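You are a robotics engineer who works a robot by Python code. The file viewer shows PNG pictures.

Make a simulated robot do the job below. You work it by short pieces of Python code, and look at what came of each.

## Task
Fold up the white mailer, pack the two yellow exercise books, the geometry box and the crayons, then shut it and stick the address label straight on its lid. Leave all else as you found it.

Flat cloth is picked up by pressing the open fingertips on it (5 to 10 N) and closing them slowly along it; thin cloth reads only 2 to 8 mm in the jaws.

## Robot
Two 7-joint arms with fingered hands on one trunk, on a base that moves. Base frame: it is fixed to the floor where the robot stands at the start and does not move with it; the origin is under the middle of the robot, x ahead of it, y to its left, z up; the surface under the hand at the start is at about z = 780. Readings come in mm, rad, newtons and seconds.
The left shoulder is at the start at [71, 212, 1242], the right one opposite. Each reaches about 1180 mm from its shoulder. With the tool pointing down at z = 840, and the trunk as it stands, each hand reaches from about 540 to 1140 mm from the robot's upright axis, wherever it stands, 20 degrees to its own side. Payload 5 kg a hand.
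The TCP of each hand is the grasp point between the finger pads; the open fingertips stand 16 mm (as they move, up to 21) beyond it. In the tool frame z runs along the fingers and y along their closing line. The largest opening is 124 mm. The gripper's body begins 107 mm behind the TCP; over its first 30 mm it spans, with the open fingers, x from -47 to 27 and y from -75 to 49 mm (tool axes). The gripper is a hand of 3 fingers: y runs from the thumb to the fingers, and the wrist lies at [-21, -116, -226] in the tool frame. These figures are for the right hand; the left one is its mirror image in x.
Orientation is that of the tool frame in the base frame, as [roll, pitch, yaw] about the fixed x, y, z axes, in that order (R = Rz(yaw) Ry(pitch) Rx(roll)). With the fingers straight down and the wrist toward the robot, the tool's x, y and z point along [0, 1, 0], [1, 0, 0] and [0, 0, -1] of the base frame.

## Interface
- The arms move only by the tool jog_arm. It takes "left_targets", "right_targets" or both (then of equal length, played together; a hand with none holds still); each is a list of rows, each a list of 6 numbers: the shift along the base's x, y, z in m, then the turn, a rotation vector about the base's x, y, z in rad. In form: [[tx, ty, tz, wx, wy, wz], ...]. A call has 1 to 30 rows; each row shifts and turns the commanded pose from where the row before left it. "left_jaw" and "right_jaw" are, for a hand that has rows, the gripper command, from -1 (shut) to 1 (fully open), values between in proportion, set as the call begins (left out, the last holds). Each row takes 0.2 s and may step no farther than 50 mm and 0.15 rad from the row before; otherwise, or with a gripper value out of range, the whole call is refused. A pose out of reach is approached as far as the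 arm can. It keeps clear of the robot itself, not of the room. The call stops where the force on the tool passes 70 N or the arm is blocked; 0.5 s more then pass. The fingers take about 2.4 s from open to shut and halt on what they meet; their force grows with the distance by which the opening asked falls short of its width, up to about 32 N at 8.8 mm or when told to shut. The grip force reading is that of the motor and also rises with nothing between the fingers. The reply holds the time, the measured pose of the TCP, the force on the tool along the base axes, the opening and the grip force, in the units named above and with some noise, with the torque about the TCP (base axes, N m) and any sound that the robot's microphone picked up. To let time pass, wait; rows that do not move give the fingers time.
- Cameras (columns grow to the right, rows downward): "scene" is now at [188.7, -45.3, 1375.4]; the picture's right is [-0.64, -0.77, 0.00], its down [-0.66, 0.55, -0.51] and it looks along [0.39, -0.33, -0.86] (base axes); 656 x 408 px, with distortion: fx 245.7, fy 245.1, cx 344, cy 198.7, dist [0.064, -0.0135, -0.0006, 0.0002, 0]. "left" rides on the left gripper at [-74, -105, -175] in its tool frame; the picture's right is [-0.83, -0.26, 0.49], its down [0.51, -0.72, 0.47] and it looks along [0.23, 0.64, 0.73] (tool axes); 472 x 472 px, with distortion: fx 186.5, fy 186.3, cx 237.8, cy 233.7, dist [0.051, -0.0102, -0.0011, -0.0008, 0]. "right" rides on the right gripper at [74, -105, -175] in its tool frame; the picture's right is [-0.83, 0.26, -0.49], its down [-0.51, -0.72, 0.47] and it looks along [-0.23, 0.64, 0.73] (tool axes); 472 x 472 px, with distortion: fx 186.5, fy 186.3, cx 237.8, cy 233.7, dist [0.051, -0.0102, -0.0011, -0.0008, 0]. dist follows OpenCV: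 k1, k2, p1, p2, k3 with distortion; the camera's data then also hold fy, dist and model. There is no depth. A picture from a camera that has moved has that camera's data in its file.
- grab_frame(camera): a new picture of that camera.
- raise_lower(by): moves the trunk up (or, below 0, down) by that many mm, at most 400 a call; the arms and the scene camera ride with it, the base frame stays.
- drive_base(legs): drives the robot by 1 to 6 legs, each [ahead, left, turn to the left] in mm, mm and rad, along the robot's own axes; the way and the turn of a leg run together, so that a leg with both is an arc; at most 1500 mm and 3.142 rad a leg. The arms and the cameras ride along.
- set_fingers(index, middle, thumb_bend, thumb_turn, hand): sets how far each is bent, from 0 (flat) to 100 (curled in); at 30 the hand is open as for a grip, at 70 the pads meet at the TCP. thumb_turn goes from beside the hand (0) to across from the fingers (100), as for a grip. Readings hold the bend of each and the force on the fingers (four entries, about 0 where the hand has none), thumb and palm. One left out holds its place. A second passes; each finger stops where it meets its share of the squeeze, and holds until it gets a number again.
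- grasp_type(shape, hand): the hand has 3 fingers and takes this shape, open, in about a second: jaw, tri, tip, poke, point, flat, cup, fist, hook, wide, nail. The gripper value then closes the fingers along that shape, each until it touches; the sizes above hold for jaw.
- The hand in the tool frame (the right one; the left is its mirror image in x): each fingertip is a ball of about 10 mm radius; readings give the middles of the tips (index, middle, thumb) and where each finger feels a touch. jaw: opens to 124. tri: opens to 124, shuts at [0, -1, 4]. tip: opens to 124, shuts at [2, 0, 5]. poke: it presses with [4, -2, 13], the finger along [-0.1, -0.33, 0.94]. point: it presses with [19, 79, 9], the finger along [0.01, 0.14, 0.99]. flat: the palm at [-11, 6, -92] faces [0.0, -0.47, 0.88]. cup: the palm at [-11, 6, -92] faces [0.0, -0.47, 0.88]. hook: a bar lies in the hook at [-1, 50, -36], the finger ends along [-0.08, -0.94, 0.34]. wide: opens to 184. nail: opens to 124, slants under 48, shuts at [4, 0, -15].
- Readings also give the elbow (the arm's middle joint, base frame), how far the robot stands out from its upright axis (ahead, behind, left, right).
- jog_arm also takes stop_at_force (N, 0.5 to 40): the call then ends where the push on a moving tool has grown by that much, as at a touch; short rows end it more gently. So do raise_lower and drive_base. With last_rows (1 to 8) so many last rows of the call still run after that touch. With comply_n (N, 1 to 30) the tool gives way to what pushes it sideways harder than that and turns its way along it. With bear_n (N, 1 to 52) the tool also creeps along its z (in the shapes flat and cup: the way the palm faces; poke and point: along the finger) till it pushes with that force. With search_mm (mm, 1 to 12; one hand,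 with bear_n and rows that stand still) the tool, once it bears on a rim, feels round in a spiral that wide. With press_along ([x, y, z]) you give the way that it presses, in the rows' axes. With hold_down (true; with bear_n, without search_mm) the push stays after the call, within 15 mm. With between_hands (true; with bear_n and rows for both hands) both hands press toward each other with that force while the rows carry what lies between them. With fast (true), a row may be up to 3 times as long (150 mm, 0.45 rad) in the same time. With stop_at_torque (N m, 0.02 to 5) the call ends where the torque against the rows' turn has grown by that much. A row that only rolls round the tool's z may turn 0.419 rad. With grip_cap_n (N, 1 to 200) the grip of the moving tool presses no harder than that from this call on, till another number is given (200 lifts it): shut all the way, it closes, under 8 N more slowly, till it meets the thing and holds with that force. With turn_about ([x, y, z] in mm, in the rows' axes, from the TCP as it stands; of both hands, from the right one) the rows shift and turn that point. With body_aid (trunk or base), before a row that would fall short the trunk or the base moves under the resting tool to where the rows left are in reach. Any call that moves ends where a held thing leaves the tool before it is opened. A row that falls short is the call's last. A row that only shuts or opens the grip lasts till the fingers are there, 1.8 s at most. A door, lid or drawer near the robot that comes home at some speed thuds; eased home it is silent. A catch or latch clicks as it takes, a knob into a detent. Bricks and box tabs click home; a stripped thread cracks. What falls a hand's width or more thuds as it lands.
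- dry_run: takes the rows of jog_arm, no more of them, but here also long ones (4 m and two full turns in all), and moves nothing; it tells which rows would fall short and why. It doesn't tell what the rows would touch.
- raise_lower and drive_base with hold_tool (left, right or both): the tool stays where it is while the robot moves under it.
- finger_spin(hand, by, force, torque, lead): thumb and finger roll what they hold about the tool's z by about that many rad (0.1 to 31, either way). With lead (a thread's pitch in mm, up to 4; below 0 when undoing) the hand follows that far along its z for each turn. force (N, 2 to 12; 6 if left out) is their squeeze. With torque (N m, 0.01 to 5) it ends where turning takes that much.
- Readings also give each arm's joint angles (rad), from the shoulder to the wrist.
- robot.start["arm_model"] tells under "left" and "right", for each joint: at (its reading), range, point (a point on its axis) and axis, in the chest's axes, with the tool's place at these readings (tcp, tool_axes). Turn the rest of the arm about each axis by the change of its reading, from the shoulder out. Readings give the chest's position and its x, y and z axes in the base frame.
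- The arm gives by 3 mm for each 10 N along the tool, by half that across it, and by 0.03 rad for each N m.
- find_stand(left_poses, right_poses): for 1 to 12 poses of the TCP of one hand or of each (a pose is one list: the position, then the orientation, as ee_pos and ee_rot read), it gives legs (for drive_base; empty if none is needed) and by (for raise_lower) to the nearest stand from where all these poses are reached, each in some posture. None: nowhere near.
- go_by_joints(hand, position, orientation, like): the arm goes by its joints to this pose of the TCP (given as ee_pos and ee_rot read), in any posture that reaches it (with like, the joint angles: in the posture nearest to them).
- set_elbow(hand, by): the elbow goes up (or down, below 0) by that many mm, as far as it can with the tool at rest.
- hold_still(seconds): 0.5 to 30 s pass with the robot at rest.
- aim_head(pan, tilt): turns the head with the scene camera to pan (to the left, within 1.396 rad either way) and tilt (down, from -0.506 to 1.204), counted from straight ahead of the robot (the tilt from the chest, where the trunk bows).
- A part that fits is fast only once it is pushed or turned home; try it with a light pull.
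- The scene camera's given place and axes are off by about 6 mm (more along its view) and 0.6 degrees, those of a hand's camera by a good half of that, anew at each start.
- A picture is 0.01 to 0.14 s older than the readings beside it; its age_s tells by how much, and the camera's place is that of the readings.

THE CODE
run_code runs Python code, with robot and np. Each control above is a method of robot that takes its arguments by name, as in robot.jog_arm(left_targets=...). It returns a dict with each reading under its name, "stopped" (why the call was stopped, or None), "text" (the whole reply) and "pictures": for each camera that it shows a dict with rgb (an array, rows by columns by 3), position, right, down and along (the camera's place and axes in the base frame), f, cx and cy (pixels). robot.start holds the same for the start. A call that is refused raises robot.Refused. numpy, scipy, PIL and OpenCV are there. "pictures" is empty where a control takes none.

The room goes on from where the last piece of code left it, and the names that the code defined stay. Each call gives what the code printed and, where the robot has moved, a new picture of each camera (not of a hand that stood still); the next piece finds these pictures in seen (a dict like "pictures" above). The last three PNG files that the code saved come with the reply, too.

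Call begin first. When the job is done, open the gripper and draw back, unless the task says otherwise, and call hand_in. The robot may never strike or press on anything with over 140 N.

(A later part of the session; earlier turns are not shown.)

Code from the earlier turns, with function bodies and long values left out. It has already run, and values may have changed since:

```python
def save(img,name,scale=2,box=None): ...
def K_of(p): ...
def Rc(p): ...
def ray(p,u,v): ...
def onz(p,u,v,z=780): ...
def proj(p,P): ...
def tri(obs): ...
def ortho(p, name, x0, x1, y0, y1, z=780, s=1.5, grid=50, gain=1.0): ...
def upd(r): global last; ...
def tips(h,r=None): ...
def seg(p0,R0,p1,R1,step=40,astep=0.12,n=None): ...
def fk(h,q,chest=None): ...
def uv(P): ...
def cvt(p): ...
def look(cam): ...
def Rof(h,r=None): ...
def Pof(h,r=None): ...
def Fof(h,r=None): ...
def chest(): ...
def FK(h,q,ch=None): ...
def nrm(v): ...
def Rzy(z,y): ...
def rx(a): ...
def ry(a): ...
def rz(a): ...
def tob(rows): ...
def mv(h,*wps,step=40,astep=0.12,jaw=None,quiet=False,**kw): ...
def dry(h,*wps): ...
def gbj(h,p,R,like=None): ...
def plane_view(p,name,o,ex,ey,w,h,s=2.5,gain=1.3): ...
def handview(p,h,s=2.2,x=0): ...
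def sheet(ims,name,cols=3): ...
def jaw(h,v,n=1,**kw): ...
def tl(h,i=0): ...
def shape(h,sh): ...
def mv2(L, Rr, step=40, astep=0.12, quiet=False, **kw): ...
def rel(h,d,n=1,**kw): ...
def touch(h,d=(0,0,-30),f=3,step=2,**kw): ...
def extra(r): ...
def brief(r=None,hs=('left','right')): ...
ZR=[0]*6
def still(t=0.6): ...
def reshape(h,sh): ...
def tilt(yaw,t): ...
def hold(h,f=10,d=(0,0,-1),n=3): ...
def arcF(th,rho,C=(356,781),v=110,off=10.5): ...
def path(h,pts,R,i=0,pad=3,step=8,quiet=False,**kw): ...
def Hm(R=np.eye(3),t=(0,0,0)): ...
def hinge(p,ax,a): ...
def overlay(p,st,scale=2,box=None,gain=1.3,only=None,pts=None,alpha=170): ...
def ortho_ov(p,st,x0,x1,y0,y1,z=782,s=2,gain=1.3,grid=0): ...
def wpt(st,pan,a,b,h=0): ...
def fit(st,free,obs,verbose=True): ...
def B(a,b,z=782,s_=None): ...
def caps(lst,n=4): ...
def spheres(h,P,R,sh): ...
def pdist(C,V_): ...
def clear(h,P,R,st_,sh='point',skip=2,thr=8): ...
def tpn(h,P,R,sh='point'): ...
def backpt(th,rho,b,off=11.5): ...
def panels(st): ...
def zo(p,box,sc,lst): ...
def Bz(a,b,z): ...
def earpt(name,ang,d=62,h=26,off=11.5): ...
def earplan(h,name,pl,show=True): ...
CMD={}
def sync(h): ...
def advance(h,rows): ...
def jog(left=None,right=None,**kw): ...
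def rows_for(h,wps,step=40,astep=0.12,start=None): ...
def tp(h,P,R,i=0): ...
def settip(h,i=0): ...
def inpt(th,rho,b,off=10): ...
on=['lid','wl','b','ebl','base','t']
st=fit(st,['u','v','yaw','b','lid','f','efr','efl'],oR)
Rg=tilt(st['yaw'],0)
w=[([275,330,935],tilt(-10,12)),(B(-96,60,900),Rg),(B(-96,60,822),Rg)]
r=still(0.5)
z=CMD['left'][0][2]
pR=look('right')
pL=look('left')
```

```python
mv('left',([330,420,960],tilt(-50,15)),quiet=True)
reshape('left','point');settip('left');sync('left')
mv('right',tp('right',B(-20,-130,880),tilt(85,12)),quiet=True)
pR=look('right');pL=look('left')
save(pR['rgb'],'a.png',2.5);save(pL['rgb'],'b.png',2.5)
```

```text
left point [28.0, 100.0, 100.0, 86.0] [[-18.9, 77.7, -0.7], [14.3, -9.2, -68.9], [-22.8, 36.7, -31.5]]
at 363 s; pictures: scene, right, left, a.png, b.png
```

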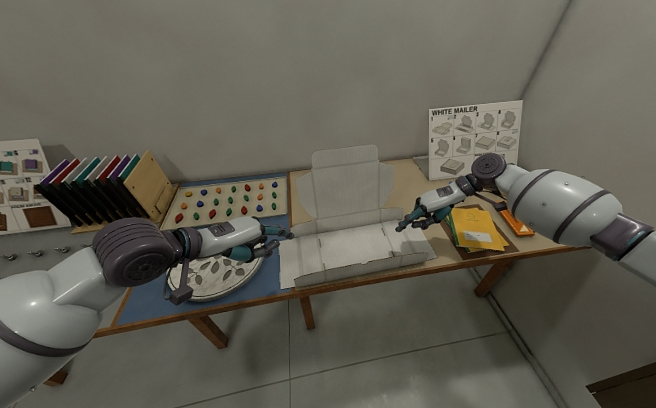

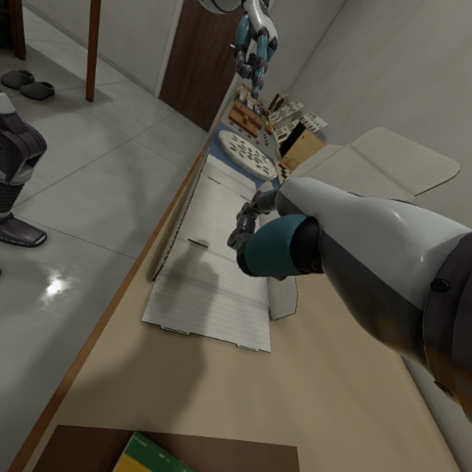

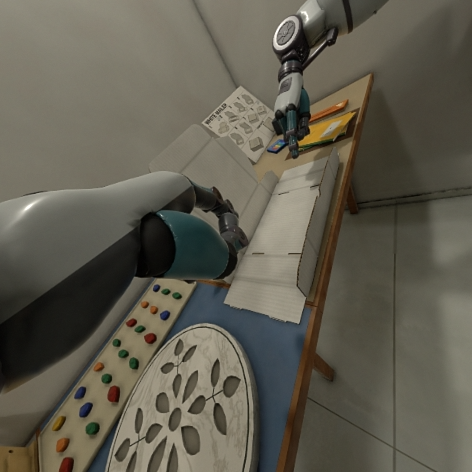

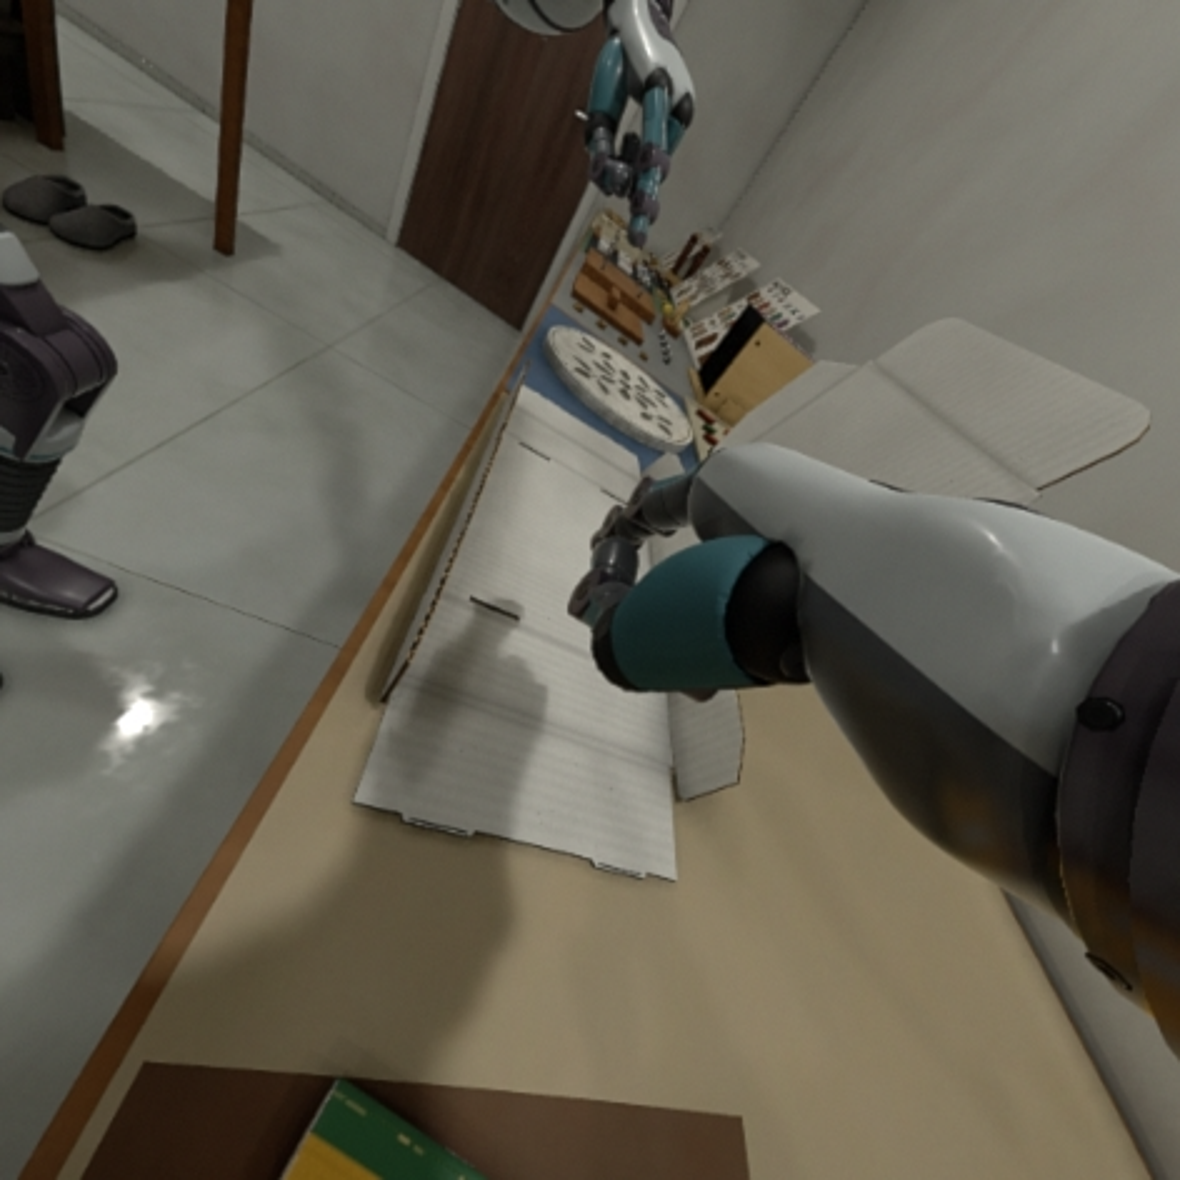

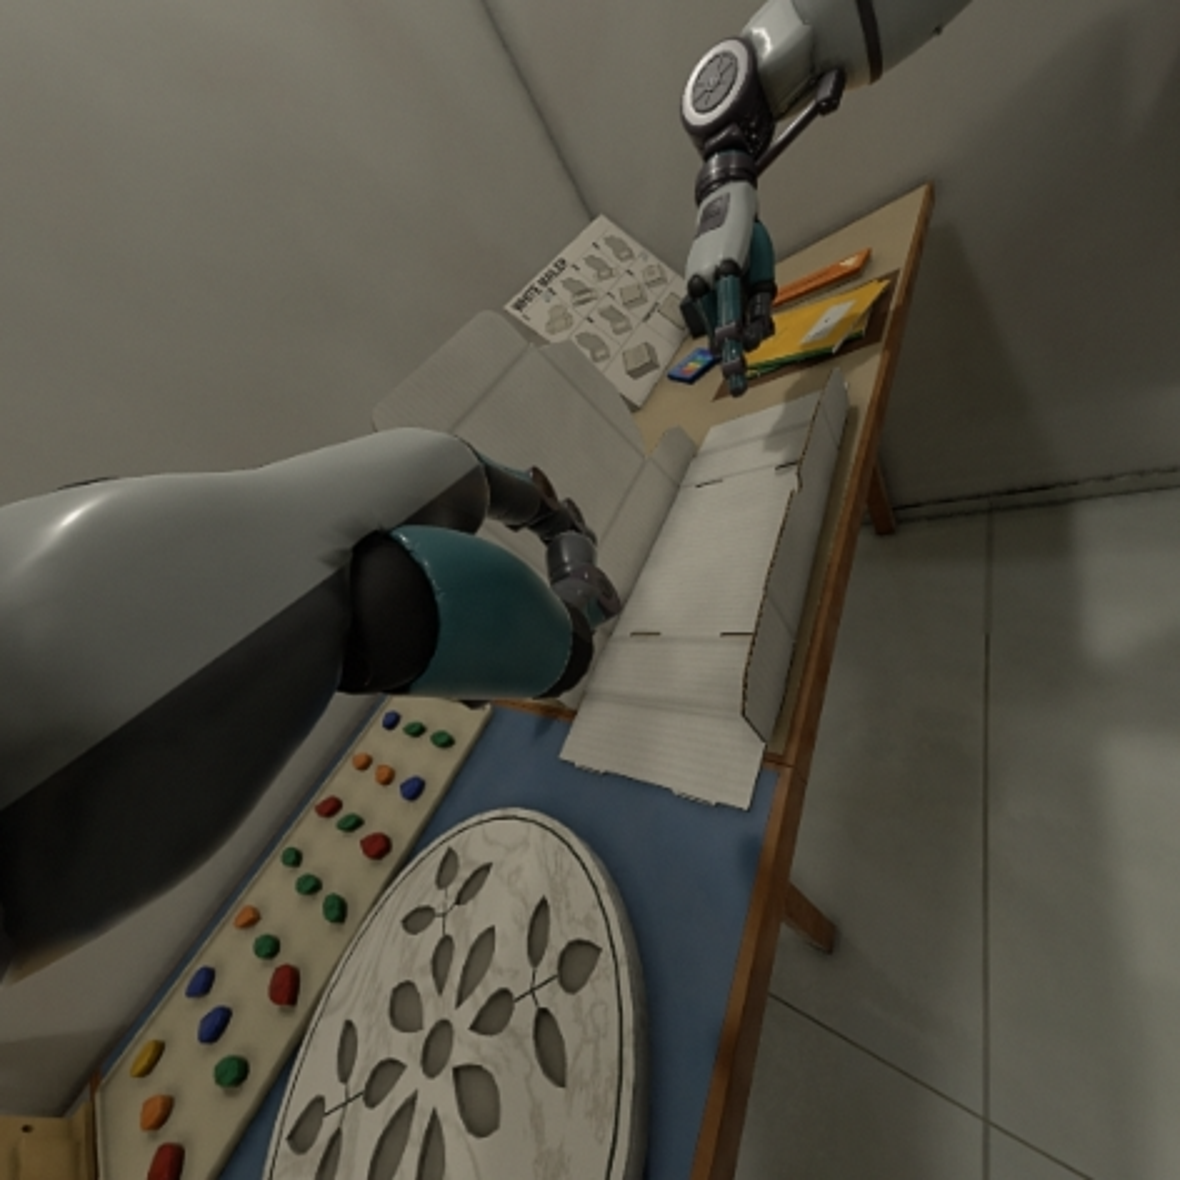

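```python
oR=zo(pR,(0,0),2.5,[(471,598,'base',-68,-116),(518,618,'base',-32,-116),(520,444,'base',-68,116),(550,460,'base',-32,116),(602,490,'base',32,116),(354,802,'rr',-89,-250),(677,880,'rr',89,-250),(739,783,'ebr',139,-208.5),(745,740,'ebr',150,-183.5),(404,668,'efr',-139,-208.5),(385,700,'efr',-99,-207),(525,368,'efl',-139,208.5),(1038,493,'lid',341.5,-109),(870,362,'lid',341.5,110)])
oL=zo(pL,(0,0),2.5,[(721,634,'base',-32,116),(631,634,'base',68,116),(659,634,'base',32,116),(696,487,'base',68,-116),(721,481,'base',32,-116),(775,468,'base',-32,-116),(560,757,'rl',89,250),(750,808,'rl',-89,250),(744,713,'efl',-139,208.5),(766,741,'efl',-99,207),(837,368,'efr',-139,-208.5),(570,340,'wr',316.5,-165),(647,459,'b',156.5,-113)])
sR=fit(st,['u','v','yaw','b','lid','f'],oR);sL=fit(st,['u','v','yaw','b','lid','f'],oL)
st=sR
```

```text
{'u': 433.8, 'v': 160.1, 'yaw': 3.6, 'b': 76.0, 'lid': -1.5, 'f': 91.5} res [-0.3  1.3  0.5  1.5 -0.3 -0.3  0.1  0.3 -0.3 -0.  -0.1 -0.7  0.7 -0.7 -0.1  0.3  0.3 -0.7  0.3 -1.3 -2.5  1.7  1.4 -2.8  0.6  0.1  0.2 -0.5]
{'u': 432.6, 'v': 159.5, 'yaw': 3.3, 'b': 77.9, 'lid': -3.4, 'f': 89.6} res [-0.1  0.9  0.6  0.5  0.9  0.6  0.1  0.8  0.4  0.8 -0.5  1.1  1.4 -1.3 -0.5 -2.3  0.   0.2 -0.1 -0.4  0.2  1.1  0.9  0.6  0.3  1. ]
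at 363 s; pictures: none, as the robot has not moved
```

```python
r=upd(robot.drive_base(legs=[[120,0,0]],hold_tool='both'));sync('left');sync('right')
Rh2=tilt(80+st['yaw'],14)
print(clear('right',*tp('right',B(-45,-10,790),Rh2),st))
mv('right',tp('right',B(-42,-10,880),Rh2),tp('right',B(-45,-10,830),Rh2),tp('right',B(-45,-10,794),Rh2),step=15,quiet=True)
hold('right',18,n=7)
YW=-110
w=[tp('left',B(150,260,900),tilt(YW,30)),tp('left',B(150,230,830),tilt(YW,33)),tp('left',B(140,60,820),tilt(YW,35))]
for P,R in w: print(clear('left',P,R,st,skip=0))
dry('left',*w)
```

```text
{'base': (4, 2), 'table': (7, 2)}
R P [401.   69.1 767. ] z [ 0.02  0.28 -0.96] y [0.11 0.95 0.28] F [-0.4 -4.3 11.3] w 0.0 ff [16.1, 0.1, 0.0, 0.0] elb [  44. -325. 1089.] q [ 0.7  1.  -0.9  1.8  1.9 -0.8 -1.3] 
    tips [[390.8, 146.7, 790.0], [412.7, 39.8, 830.7], [380.8, 97.7, 809.3]] touch [[390.6, 147.4, 784.5], None, None]
  * right_still pressing with : 18
{}
{}
{}
every row is in reach
at 372 s; pictures: scene, right
```

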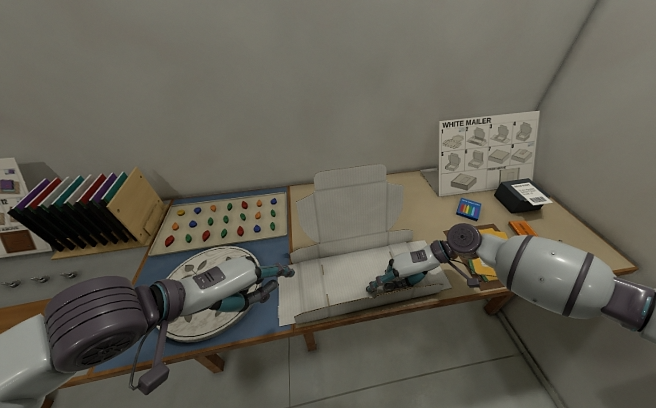

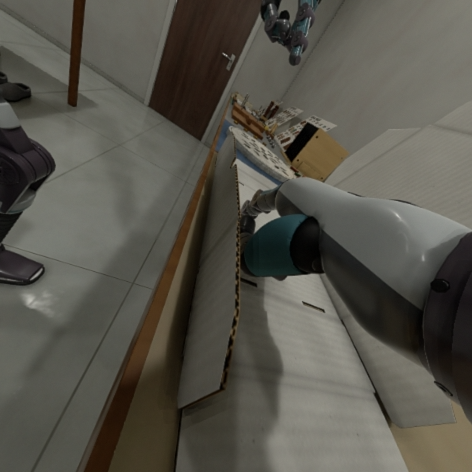

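```python
mv('left',tp('left',B(60,280,930),tilt(-85,22)),tp('left',B(150,260,900),tilt(YW,28)),tp('left',B(150,200,850),tilt(YW,30)),tp('left',B(135,60,828),tilt(YW,30)),step=25,quiet=True)
def bendback(thmax):
    pl=[(t,47,35,max(12,30-(t-80)*0.5)) for t in list(range(80,int(thmax),10))+[thmax]]
    path('left',[backpt(*q[:3]) for q in pl],[tilt(YW,q[3]) for q in pl],step=6,pad=0,stop_at_force=11)
    pa=look('scene')
    pl=pl[::-1][1:]+[(70,47,38,30)]
    path('left',[backpt(*q[:3]) for q in pl],[tilt(YW,q[3]) for q in pl],step=8,quiet=True)
    return pa
pa=bendback(124)
pS=look('scene');pL=look('left')
sheet([overlay(pS,dict(st,b=85),3.5,box=(260,150,460,350),only=on),overlay(pL,dict(st,b=85),1.5,only=on)],'a.png')
```

```text
L P [554.9 264.9 812.5] z [-0.07 -0.2  -0.98] y [-0.33 -0.92  0.21] F [3.1 1.1 0. ] w 0.0 ff [3.3, 0.1, 0.1, 0.0] elb [ 270.  665. 1029.] q [ 1.2  0.4 -1.   1.3  1.7 -1.3 -1.3] 
    tips [[512.2, 198.4, 829.0], [576.4, 282.3, 877.9], [523.7, 245.0, 851.1]] touch [[503.3, 194.0, 822.9], None, None]
  * right_still pressing with : 18
at 385 s; pictures: scene, right, left, a.png
```

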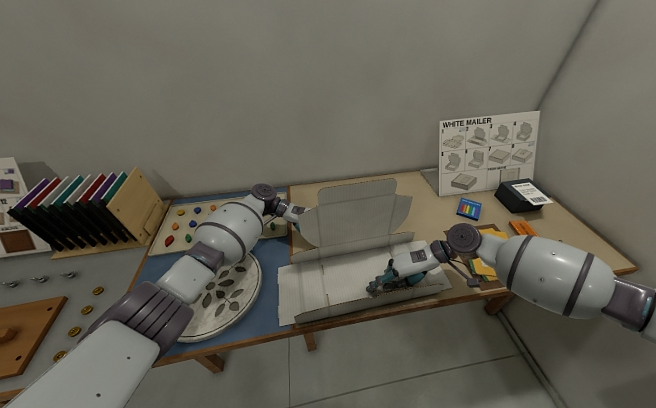

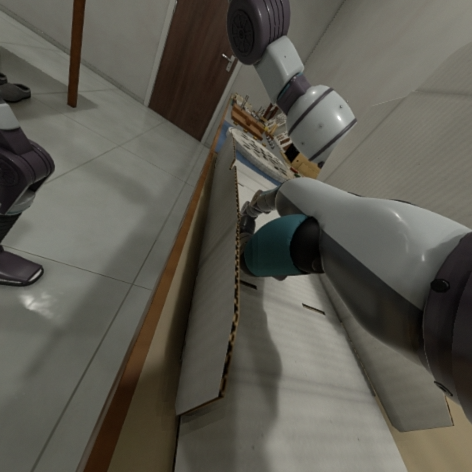

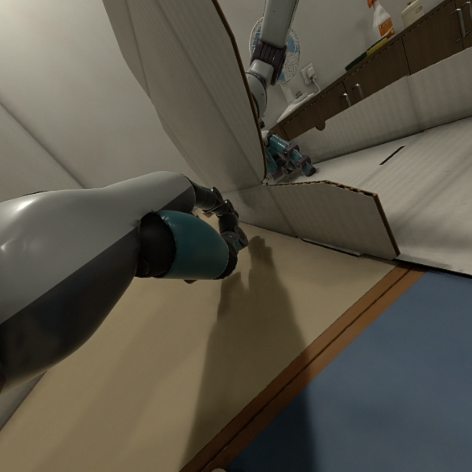

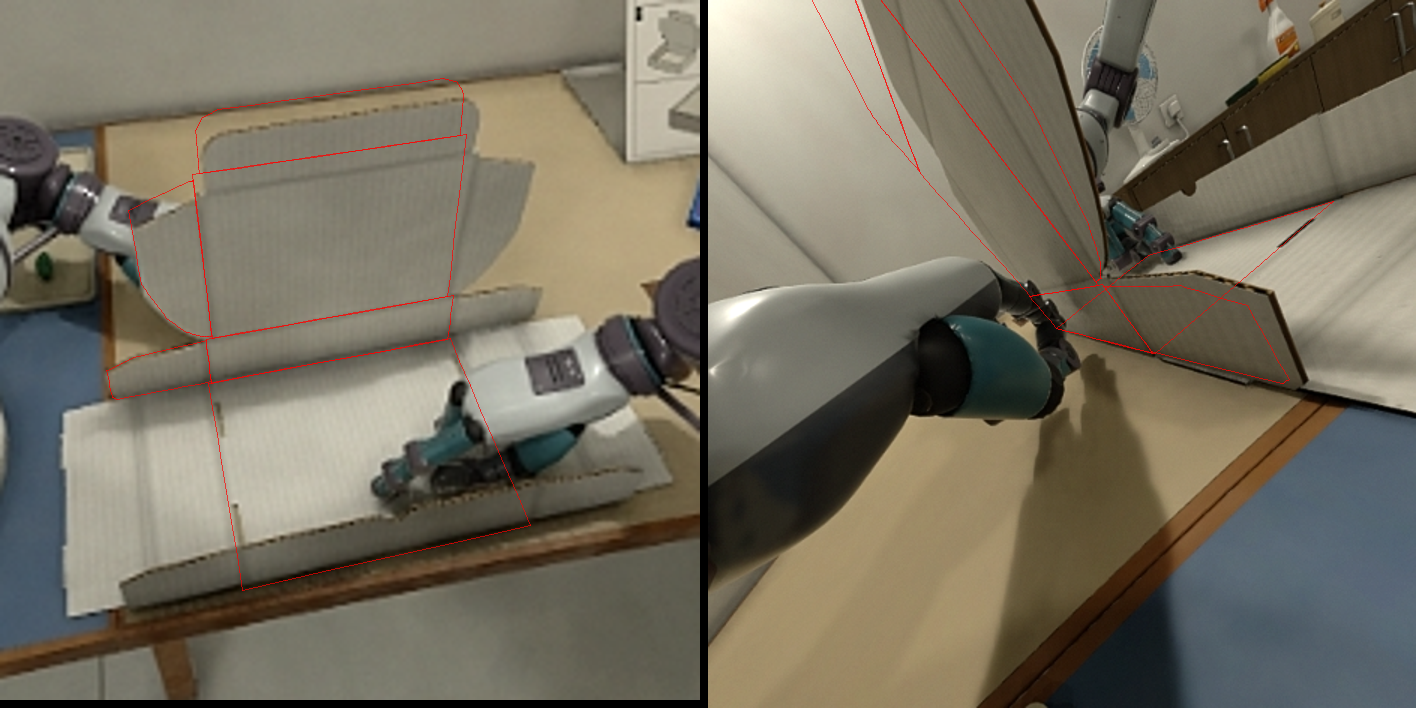

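```python
oS=zo(pS,(260,150),3.5,[(217,404,'base',68,116),(222,435,'base',32,116),(236,504,'base',-32,116),(202,194,'lid',341.5,112),(478,154,'lid',341.5,-112),(533,164,'wr',316.5,-165),(542,290,'ebr',139,-208.5),(108,375,'ebl',139,208.5),(207,339,'b',156.5,113),(452,297,'b',156.5,-113),(63,411,'rl',89,250),(68,615,'rl',-89,250),(579,317,'rr',89,-250),(671,482,'rr',-89,-250)])
fit(dict(st,b=88),['u','v','yaw','b','lid'],oS)
oL=[(pL,(x-708)/1.5,y/1.5,*r_) for x,y,*r_ in [(1268,291,'ebl',139,208.5),(1196,272,'ebl',150,183.5),(1302,380,'ebl',101,208.5),(1106,277,'b',156.5,115),(1157,356,'base',95,120),(1280,246,'base',-32,116),(1313,219,'base',-68,116),(1249,378,'sl',95,184)]]
fit(dict(st,b=88),['u','v','z','yaw','b','ebl'],oL)
save(pL['rgb'],'a.png',7,(250,160,430,290))
```

```text
{'u': 439.2, 'v': 159.8, 'yaw': 3.6, 'b': 91.3, 'lid': -0.8} res [-0.  -0.4  0.3  0.6 -0.4  0.4 -1.3  0.1 -0.  -0.5  0.5  0.4 -0.1  0.6 -0.3 -1.3  1.4  0.2 -0.6  0.1  1.5  0.   1.2 -0.  -1.4  0.  -0.3  0.1]
{'u': 434.7, 'v': 167.5, 'z': 785.0, 'yaw': 3.2, 'b': 90.7, 'ebl': 0.7} res [ 0.4  1.  -0.4  0.4  1.2  0.   0.8 -0.5 -0.4 -1.3 -0.4  0.  -0.2 -0.6 -2.9 -0.3]
at 385 s; pictures: a.png
```

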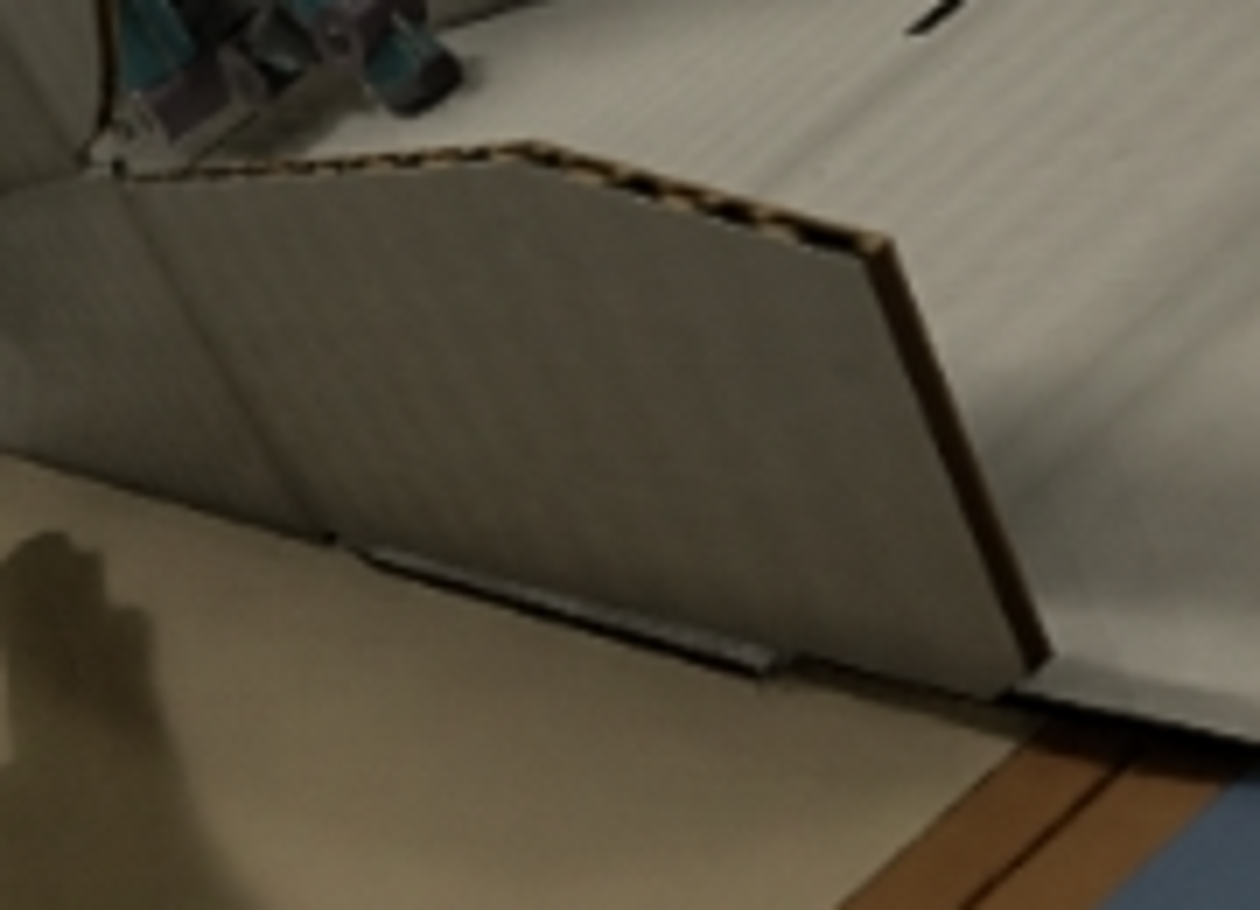

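```python
st.update(u=436,v=161,yaw=3.5,b=91,lid=-1)
Re=tilt(-104,25)
def ep(name,ang,d=72,h=16): return earpt(name,ang,d,h)
path('left',[B(125,100,815),B(125,190,805),ep('ebl',-8)],Re,step=12,quiet=True)
p0=look('left')
path('left',[ep('ebl',a) for a in (-4,0,4,8,12,16,20)],Re,step=2,stop_at_force=2.5,pad=0)
still(0.5);brief()
p1=look('left')
sheet([overlay(p0,None,3,box=(200,130,440,350)),overlay(p1,None,3,box=(200,130,440,350))],'a.png')
```

```text
L P [543.3 415.3 764.7] z [-0.1  -0.41 -0.91] y [-0.21 -0.88  0.42] F [0.5 1.  0.2] w 0.0 ff [0.7, 0.0, 0.0, 0.0] elb [ 198.  734. 1007.] q [ 1.   0.6 -0.8  1.2  1.9 -1.4 -1.6] 
    tips [[508.6, 351.7, 796.3], [565.9, 448.1, 823.4], [516.4, 401.1, 808.7]] touch [[499.5, 342.4, 793.0], None, None]
  * right_still pressing with : 18
L P [543.3 415.3 764.6] z [-0.1  -0.41 -0.91] y [-0.22 -0.88  0.42] F [0.4 0.3 0. ] w 0.0 ff [0.6, 0.0, 0.0, 0.0] elb [ 198.  734. 1007.] q [ 1.   0.6 -0.8  1.2  1.9 -1.4 -1.6] 
    tips [[508.4, 351.9, 796.4], [566.0, 448.2, 823.3], [516.3, 401.3, 808.6]] touch [[500.6, 343.2, 793.1], None, None]
R P [400.5  71.9 766.9] z [ 0.03  0.28 -0.96] y [0.11 0.95 0.29] F [-1.  -0.8 18.5] w 0.0 ff [18.3, 0.1, 0.0, 0.0] elb [  45. -323. 1086.] q [ 0.7  1.  -0.9  1.8  1.9 -0.8 -1.3] 
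    tips [[389.8, 148.1, 789.1], [412.1, 42.2, 830.4], [380.3, 100.3, 809.3]] touch [[389.9, 147.6, 783.5], None, None]
  * right_still pressing with : 18
at 394 s; pictures: scene, right, left, a.png
```

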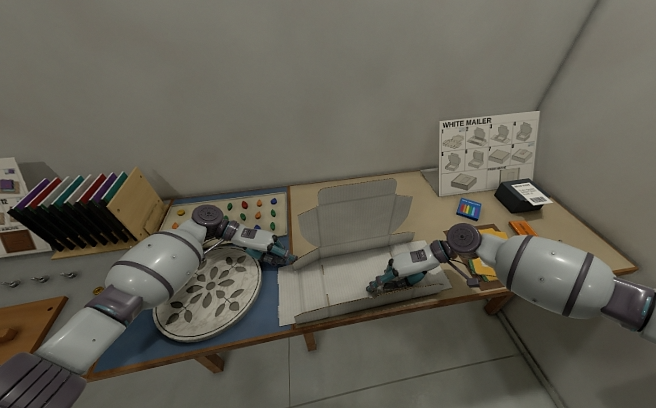

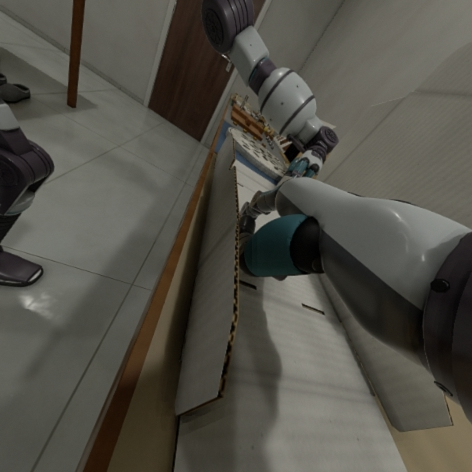

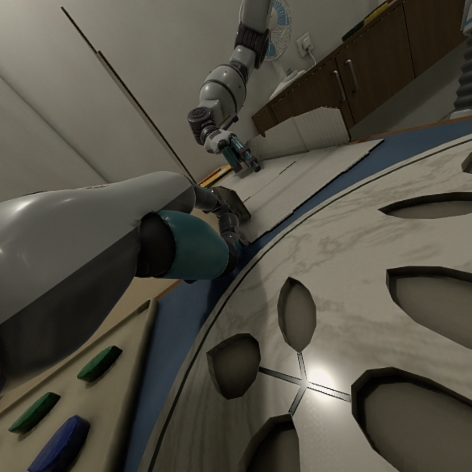

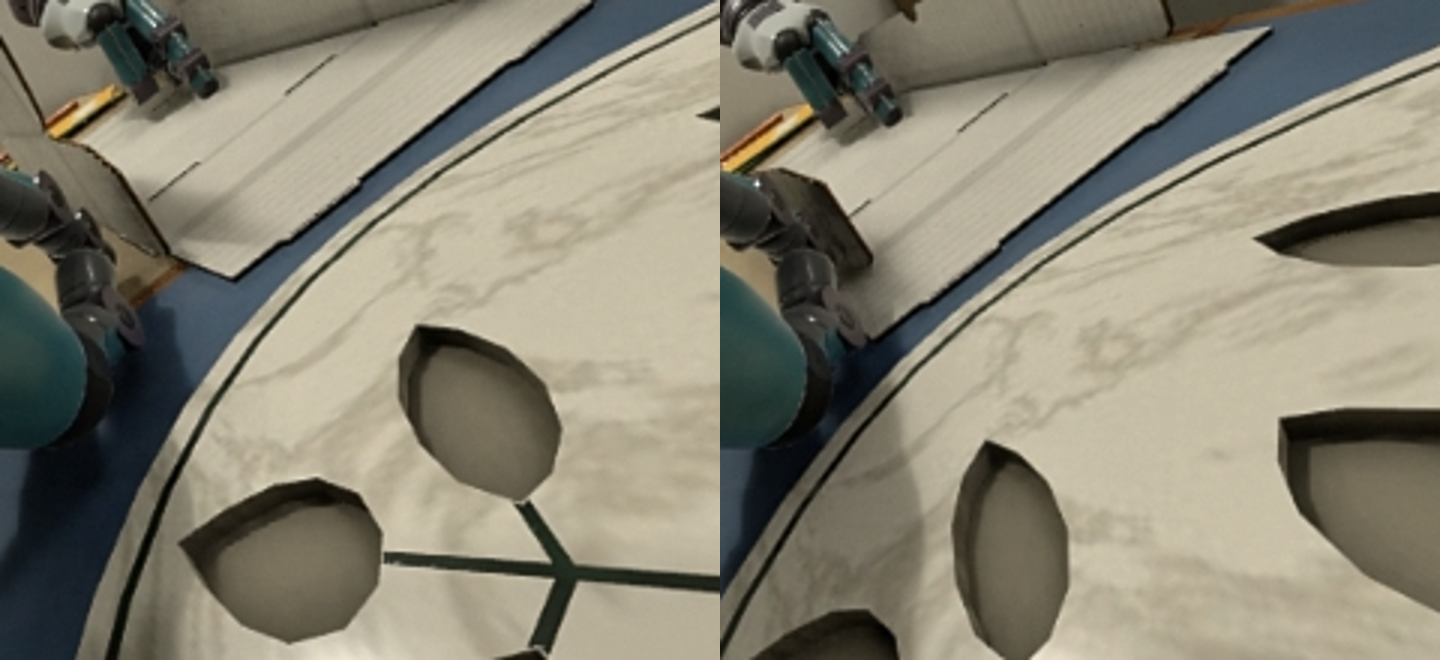

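```python
def earfold(h,name,pl,d=68,hh=19,f=3.5,step=4):
    pts=[earpt(name,a,d,hh) for a,_,_ in pl];Rs=[tilt(y+st['yaw'],t) for _,y,t in pl]
    return path(h,pts,Rs,step=step,stop_at_force=f,pad=0)
r=earfold('left','ebl',[(30,-100,18),(45,-92,15),(60,-84,15),(75,-78,15),(90,-74,15),(105,-72,15),(120,-72,15),(130,-72,15),(137,-72,15)])
pSA=look('scene')
if not r['stopped']: path('left',[earpt('ebl',a,68,19) for a in (120,100,80,65)],tilt(-72+st['yaw'],15),step=10,quiet=True)
pSB=look('scene')
on=['b','ebl','base']
sheet([overlay(pSA,dict(st,ebl=135),5,box=(260,220,390,340),only=on),overlay(pSB,dict(st,ebl=90),5,box=(260,220,390,340),only=on)],'a.png')
```

```text
L P [462.3 313.9 780.3] z [ 0.09 -0.24 -0.97] y [ 0.35 -0.9   0.26] F [-0.2  0.6 -0.3] w 0.0 ff [0.9, 0.0, 0.0, 0.0] elb [105. 792. 985.] q [ 0.8  0.7 -0.9  1.8  1.2 -0.8 -0.5] 
    tips [[471.6, 237.8, 801.1], [466.0, 344.0, 844.5], [451.0, 280.2, 820.2]] touch [[480.6, 230.3, 795.5], None, None]
  * right_still pressing with : 18
at 408 s; pictures: scene, right, left, a.png
```

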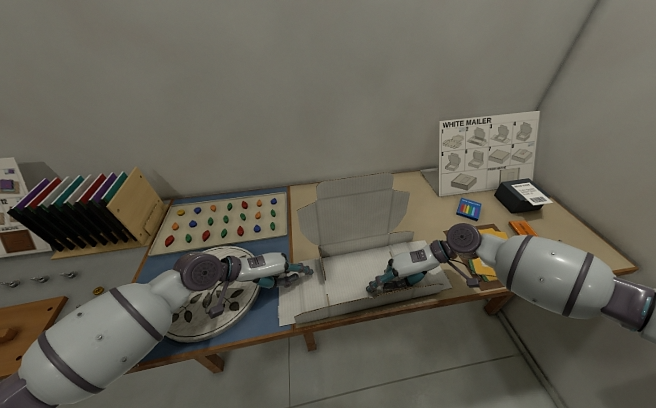

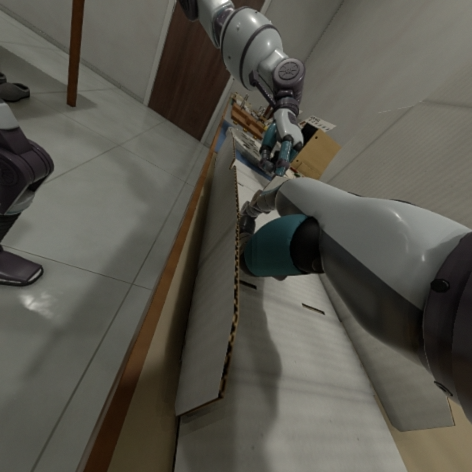

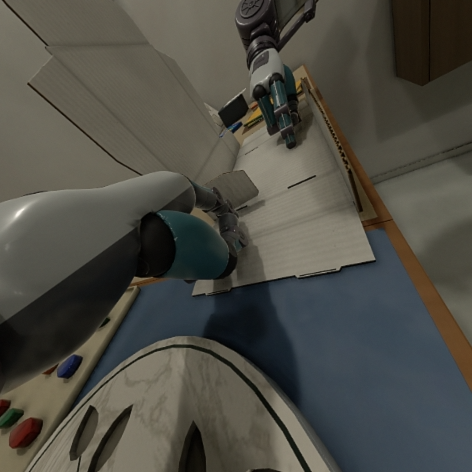

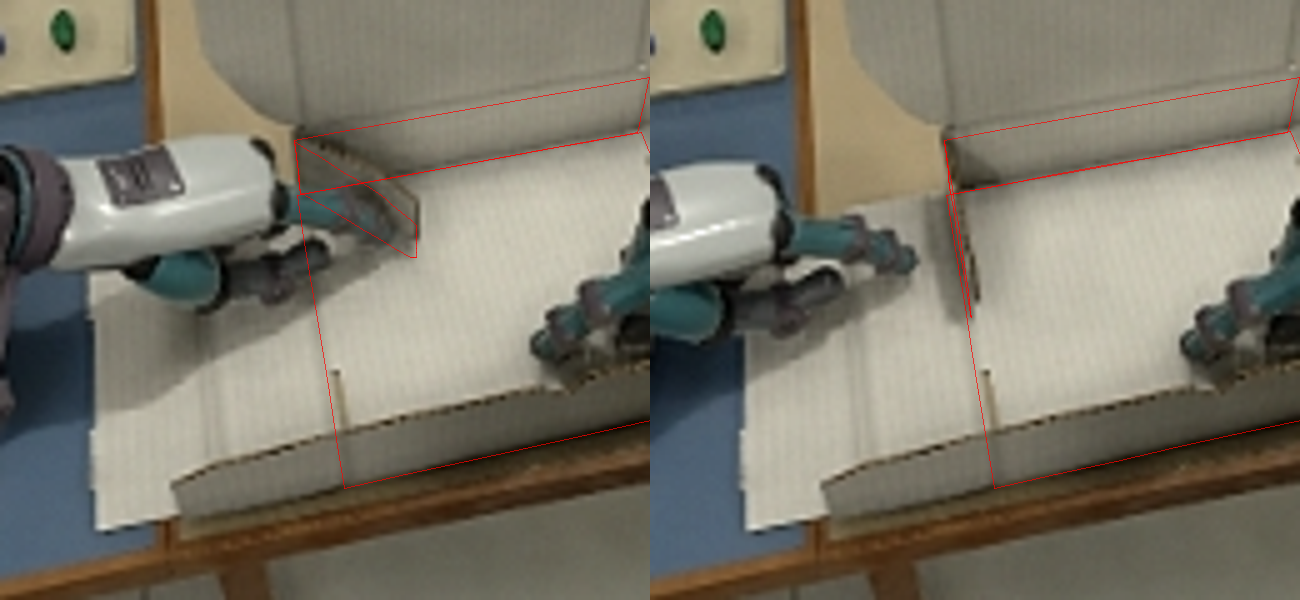

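```python
st['ebl']=95
Rf=tilt(-70+st['yaw'],12)
mv('left',tp('left',B(10,190,870),Rf),tp('left',B(-122,190,870),Rf),tp('left',earpt('efl',-10,70,16),Rf),step=20,quiet=True)
r=earfold('left','efl',[(-4,-70,12),(4,-70,12),(12,-72,12),(20,-74,12)],d=70,hh=15,f=2.5,step=2.5)
if not r['stopped']:
    r=earfold('left','efl',[(30,-76,12),(45,-80,12),(60,-82,12),(75,-85,12),(90,-88,10),(105,-90,8),(120,-90,6),(130,-90,5),(136,-90,5)])
    pSA=look('scene')
    if not r['stopped']: path('left',[earpt('efl',a,68,19) for a in (120,100,80,65)],tilt(-88+st['yaw'],8),step=10,quiet=True)
pSB=look('scene')
on=['b','ebl','base','f','efl']
sheet([overlay(pSA,dict(st,efl=135),5,box=(260,220,390,340),only=on),overlay(pSB,dict(st,efl=92),5,box=(260,220,390,340),only=on)],'a.png')
```

```text
L P [336.9 420.1 781.1] z [ 0.08 -0.2  -0.98] y [ 0.33 -0.92  0.21] F [-1.   0.4  0.4] w 119.0 ff [0.7, 0.0, 0.0, 0.1] elb [  10.  896. 1069.] q [ 0.6  1.  -0.9  2.1  1.3 -0.6 -0.6] 
    tips [[344.1, 341.9, 798.3], [342.2, 447.0, 846.6], [325.1, 384.9, 819.5]] touch [[351.8, 334.8, 792.6], None, None]
  * right_still pressing with : 18
L P [408.3 313.  794.4] z [ 0.01 -0.09 -1.  ] y [ 0.06 -0.99  0.09] F [ 0.5  1.6 -0.3] w 119.0 ff [0.8, 0.0, 0.1, 0.1] elb [ 144.  795. 1015.] q [ 0.9  0.7 -1.   1.9  1.3 -1.  -0.7] 
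    tips [[395.2, 235.5, 801.4], [421.6, 329.3, 862.2], [387.5, 278.0, 829.1]] touch [[388.0, 225.8, 806.2], None, None]
  * right_still pressing with : 18
at 428 s; pictures: scene, right, left, a.png
```

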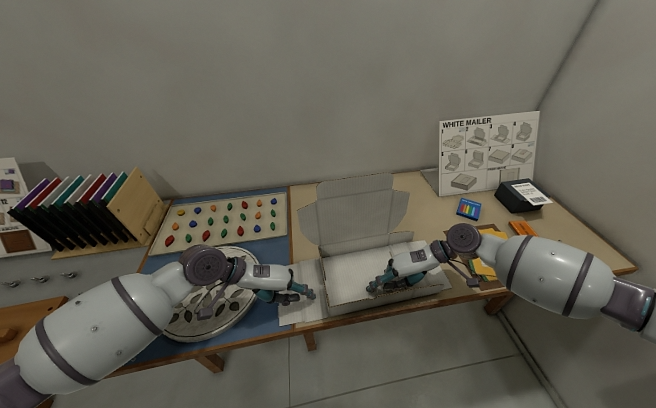

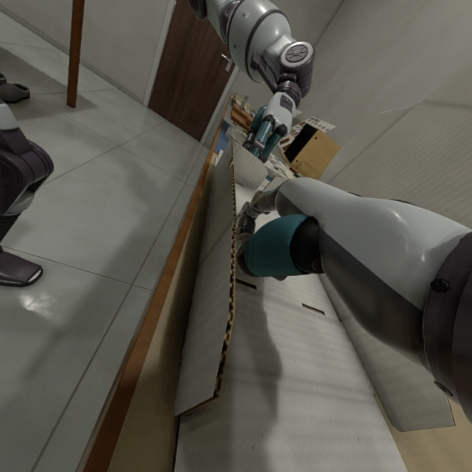

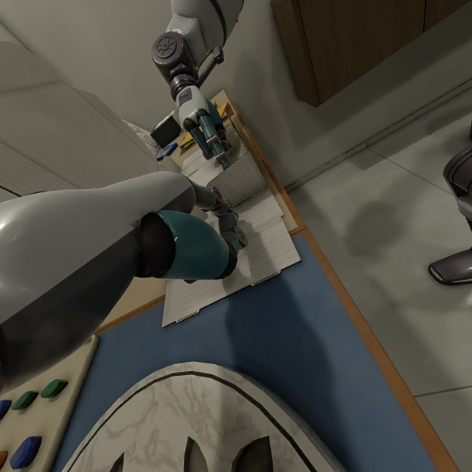

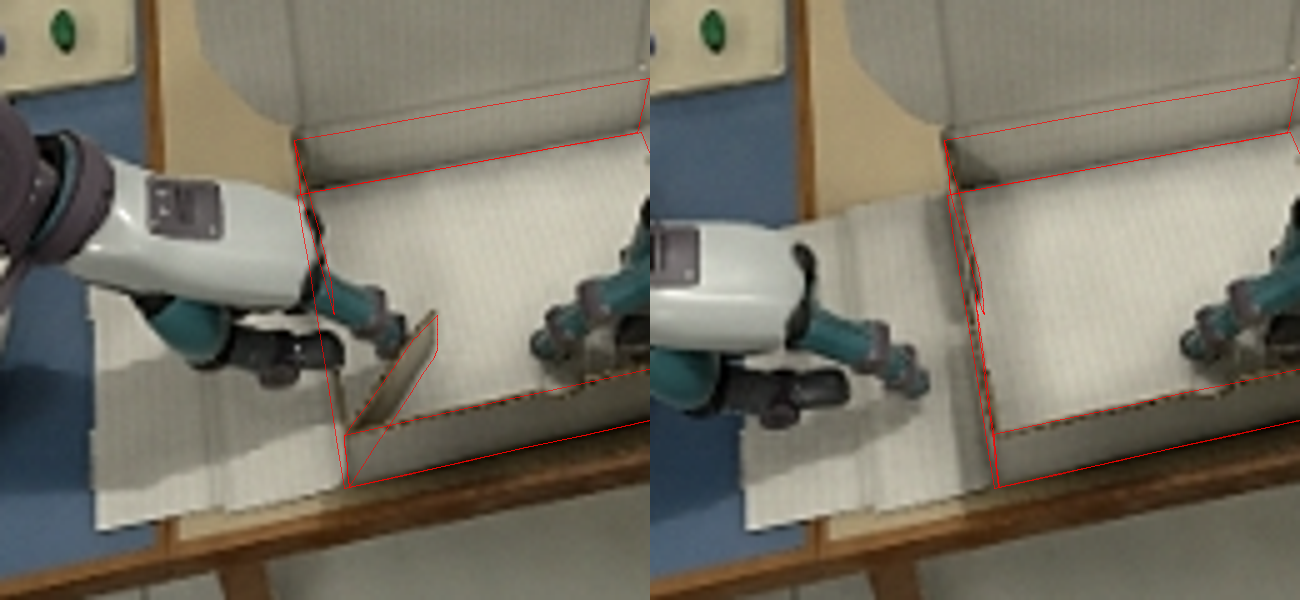

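```python
st.update(efl=92,ebl=93,b=89)
Rl=tilt(-86,8)
mv('left',tp('left',B(0,150,800),Rl),tp('left',B(0,150,794),Rl),step=10,quiet=True)
hold('left',18,n=7)
sync('right');R_=Rof('right');P_=Pof('right')
Rf=tilt(70+st['yaw'],12)
mv('right',(P_+[3,0,20],R_),(P_+[10,-10,100],R_),step=15,quiet=True)
still(0.5);print(settip('right'))
mv('right',tp('right',B(-122,-190,880),Rf),tp('right',earpt('efr',-10,70,16),Rf),step=20)
r=earfold('right','efr',[(-4,70,12),(4,70,12),(12,72,12),(20,74,12)],d=70,hh=15,f=2.5,step=2.5)
if not r['stopped']:
    r=earfold('right','efr',[(30,76,12),(45,80,12),(60,82,12),(75,85,12),(90,88,10),(105,90,8),(120,90,6),(130,90,5),(136,90,5)])
    pSA=look('scene')
    if not r['stopped']: path('right',[earpt('efr',a,68,19) for a in (120,100,80,65)],tilt(88+st['yaw'],8),step=10,quiet=True)
pSB=look('scene')
on=['b','ebr','base','f','efr']
sheet([overlay(pSA,dict(st,efr=135),5,box=(340,205,470,325),only=on),overlay(pSB,dict(st,efr=92),5,box=(340,205,470,325),only=on)],'a.png')
```

```text
L P [442.3 389.2 775.5] z [ 0.01 -0.18 -0.98] y [ 0.07 -0.98  0.18] F [-0.6  4.9 11.8] w 0.0 ff [15.5, 0.1, 0.1, 0.0] elb [ 115.  826. 1029.] q [ 0.8  0.8 -0.9  1.8  1.6 -0.9 -1. ] 
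    tips [[428.9, 310.4, 789.5], [455.3, 411.6, 841.6], [421.8, 357.2, 813.2]] touch [[429.0, 311.0, 784.4], None, None]
  * left_still pressing with : 18
  * right_still pressing with : 18
[18.2 77.3 -0.2]
R P [ 323.4 -111.2  772.5] z [ 0.05  0.17 -0.99] y [0.27 0.95 0.17] F [-0.6 -0.8  3.4] w 119.2 ff [3.8, 0.0, 0.0, 0.0] elb [ -37. -391. 1226.] q [ 0.5  1.4 -0.9  1.8  2.3 -0.7 -1.6] 
    tips [[327.0, -32.0, 787.2], [331.5, -135.0, 838.9], [309.3, -75.1, 811.5]] touch [[326.3, -31.8, 779.0], None, None]
  * left_still pressing with : 18
STOPPED: stopped in row 4 (right hand): the force on the tool changed by as much as was asked; the commanded pose now l
R P [ 328.3 -111.3  771.8] z [ 0.05  0.17 -0.98] y [0.27 0.95 0.18] F [-1.   0.5  3.7] w 0.0 ff [3.6, 0.0, 0.0, 0.0] elb [ -32. -390. 1224.] q [ 0.5  1.4 -0.8  1.8  2.3 -0.7 -1.6] 
    tips [[330.7, -31.2, 787.0], [336.4, -135.4, 838.1], [314.0, -75.5, 810.9]] touch [[331.1, -31.7, 778.7], None, None]
  * left_still pressing with : 18
at 440 s; pictures: scene, right, left, a.png
```

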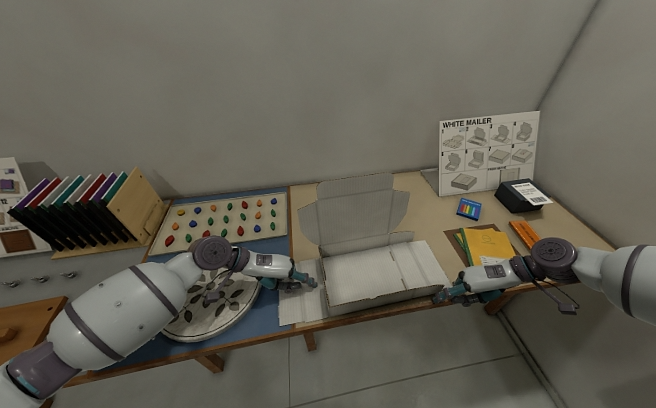

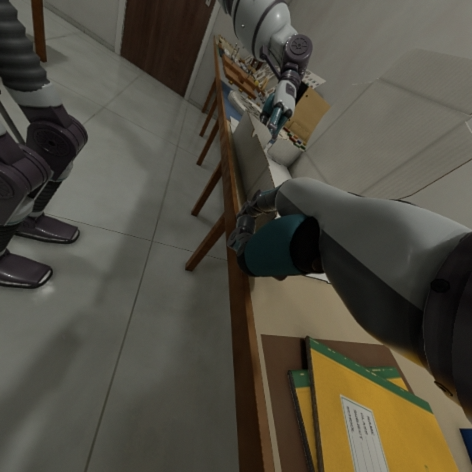

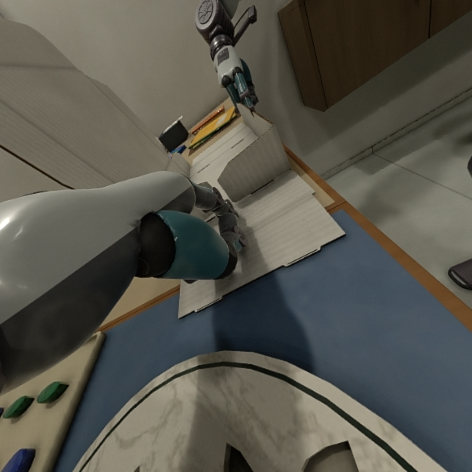

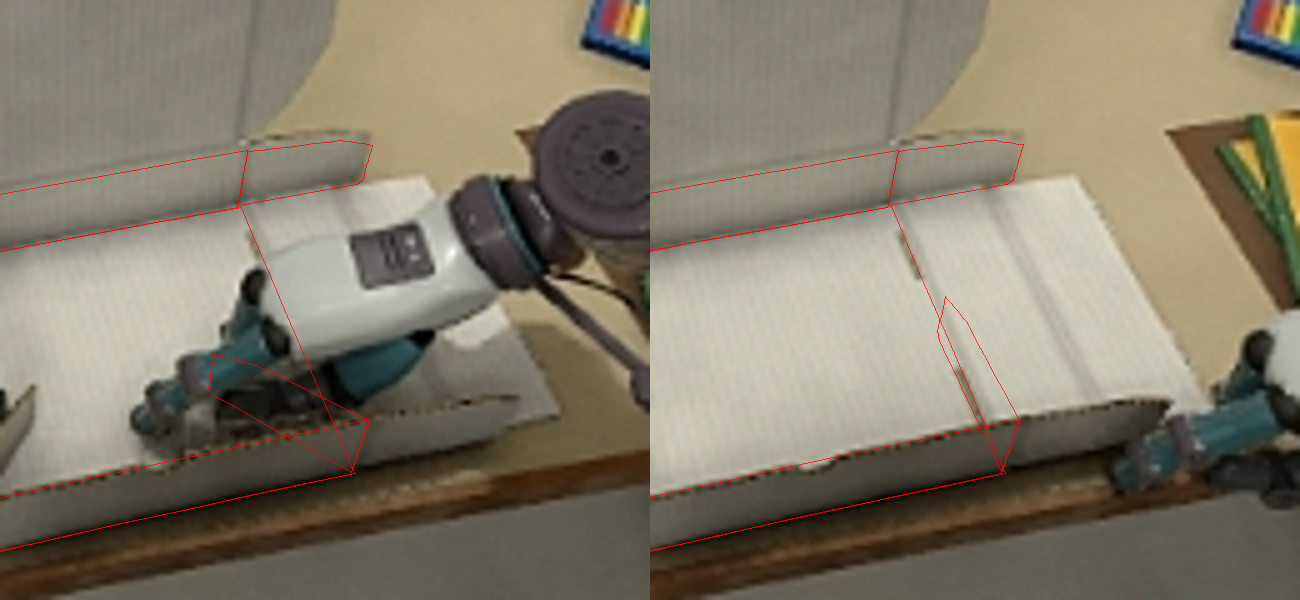

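```python
def unhold(h,d=(0,0,22)):
    rel(h,d,3);still(0.6);sync(h)
unhold('right',(-4,0,18));settip('right')
mv('right',tp('right',earpt('efr',-10,70,16),Rf),step=10)
r=earfold('right','efr',[(-4,70,12),(4,70,12),(12,72,12),(20,74,12)],d=70,hh=15,f=2.5,step=2.5)
if not r['stopped']:
    r=earfold('right','efr',[(30,76,12),(45,80,12),(60,82,12),(75,85,12),(90,88,10),(105,90,8),(120,90,6),(130,90,5),(136,90,5)])
    pSA=look('scene')
    if not r['stopped']: path('right',[earpt('efr',a,68,19) for a in (120,100,80,65)],tilt(88+st['yaw'],8),step=10,quiet=True)
pSB=look('scene')
sheet([overlay(pSA,dict(st,efr=135),5,box=(340,205,470,325),only=on),overlay(pSB,dict(st,efr=92),5,box=(340,205,470,325),only=on)],'a.png')
```

```text
R P [ 328.1 -107.7  783.6] z [ 0.06  0.2  -0.98] y [0.28 0.94 0.21] F [-0.2 -0.1 -0.3] w 0.0 ff [0.1, 0.1, 0.0, 0.1] elb [ -39. -391. 1231.] q [ 0.5  1.4 -0.8  1.8  2.3 -0.7 -1.6] 
    tips [[331.4, -29.5, 800.2], [335.0, -134.0, 849.2], [314.0, -72.9, 823.7]] 
  * left_still pressing with : 18
R P [ 370.2 -109.2  782.3] z [ 0.05  0.21 -0.98] y [0.21 0.95 0.21] F [-0.5  0.2 -0.2] w 118.9 ff [0.8, 0.0, 0.0, 0.1] elb [ -18. -376. 1186.] q [ 0.6  1.3 -0.8  1.7  2.2 -0.8 -1.6] 
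    tips [[367.6, -31.0, 799.0], [379.3, -135.0, 847.9], [353.5, -75.7, 822.5]] touch [[375.4, -23.0, 793.8], None, None]
  * left_still pressing with : 18
R P [425.5   4.9 793.9] z [-0.01  0.09 -1.  ] y [-0.06  0.99  0.09] F [ 0.6  0.5 -0.6] w 119.1 ff [0.8, 0.0, 0.1, 0.1] elb [  79. -331. 1120.] q [ 0.9  1.1 -1.   1.7  1.8 -1.1 -1.3] 
    tips [[402.5, 80.7, 801.3], [440.8, -9.3, 861.8], [400.0, 37.3, 830.2]] touch [[396.3, 87.8, 794.1], None, None]
  * left_still pressing with : 18
at 459 s; pictures: scene, right, a.png
```

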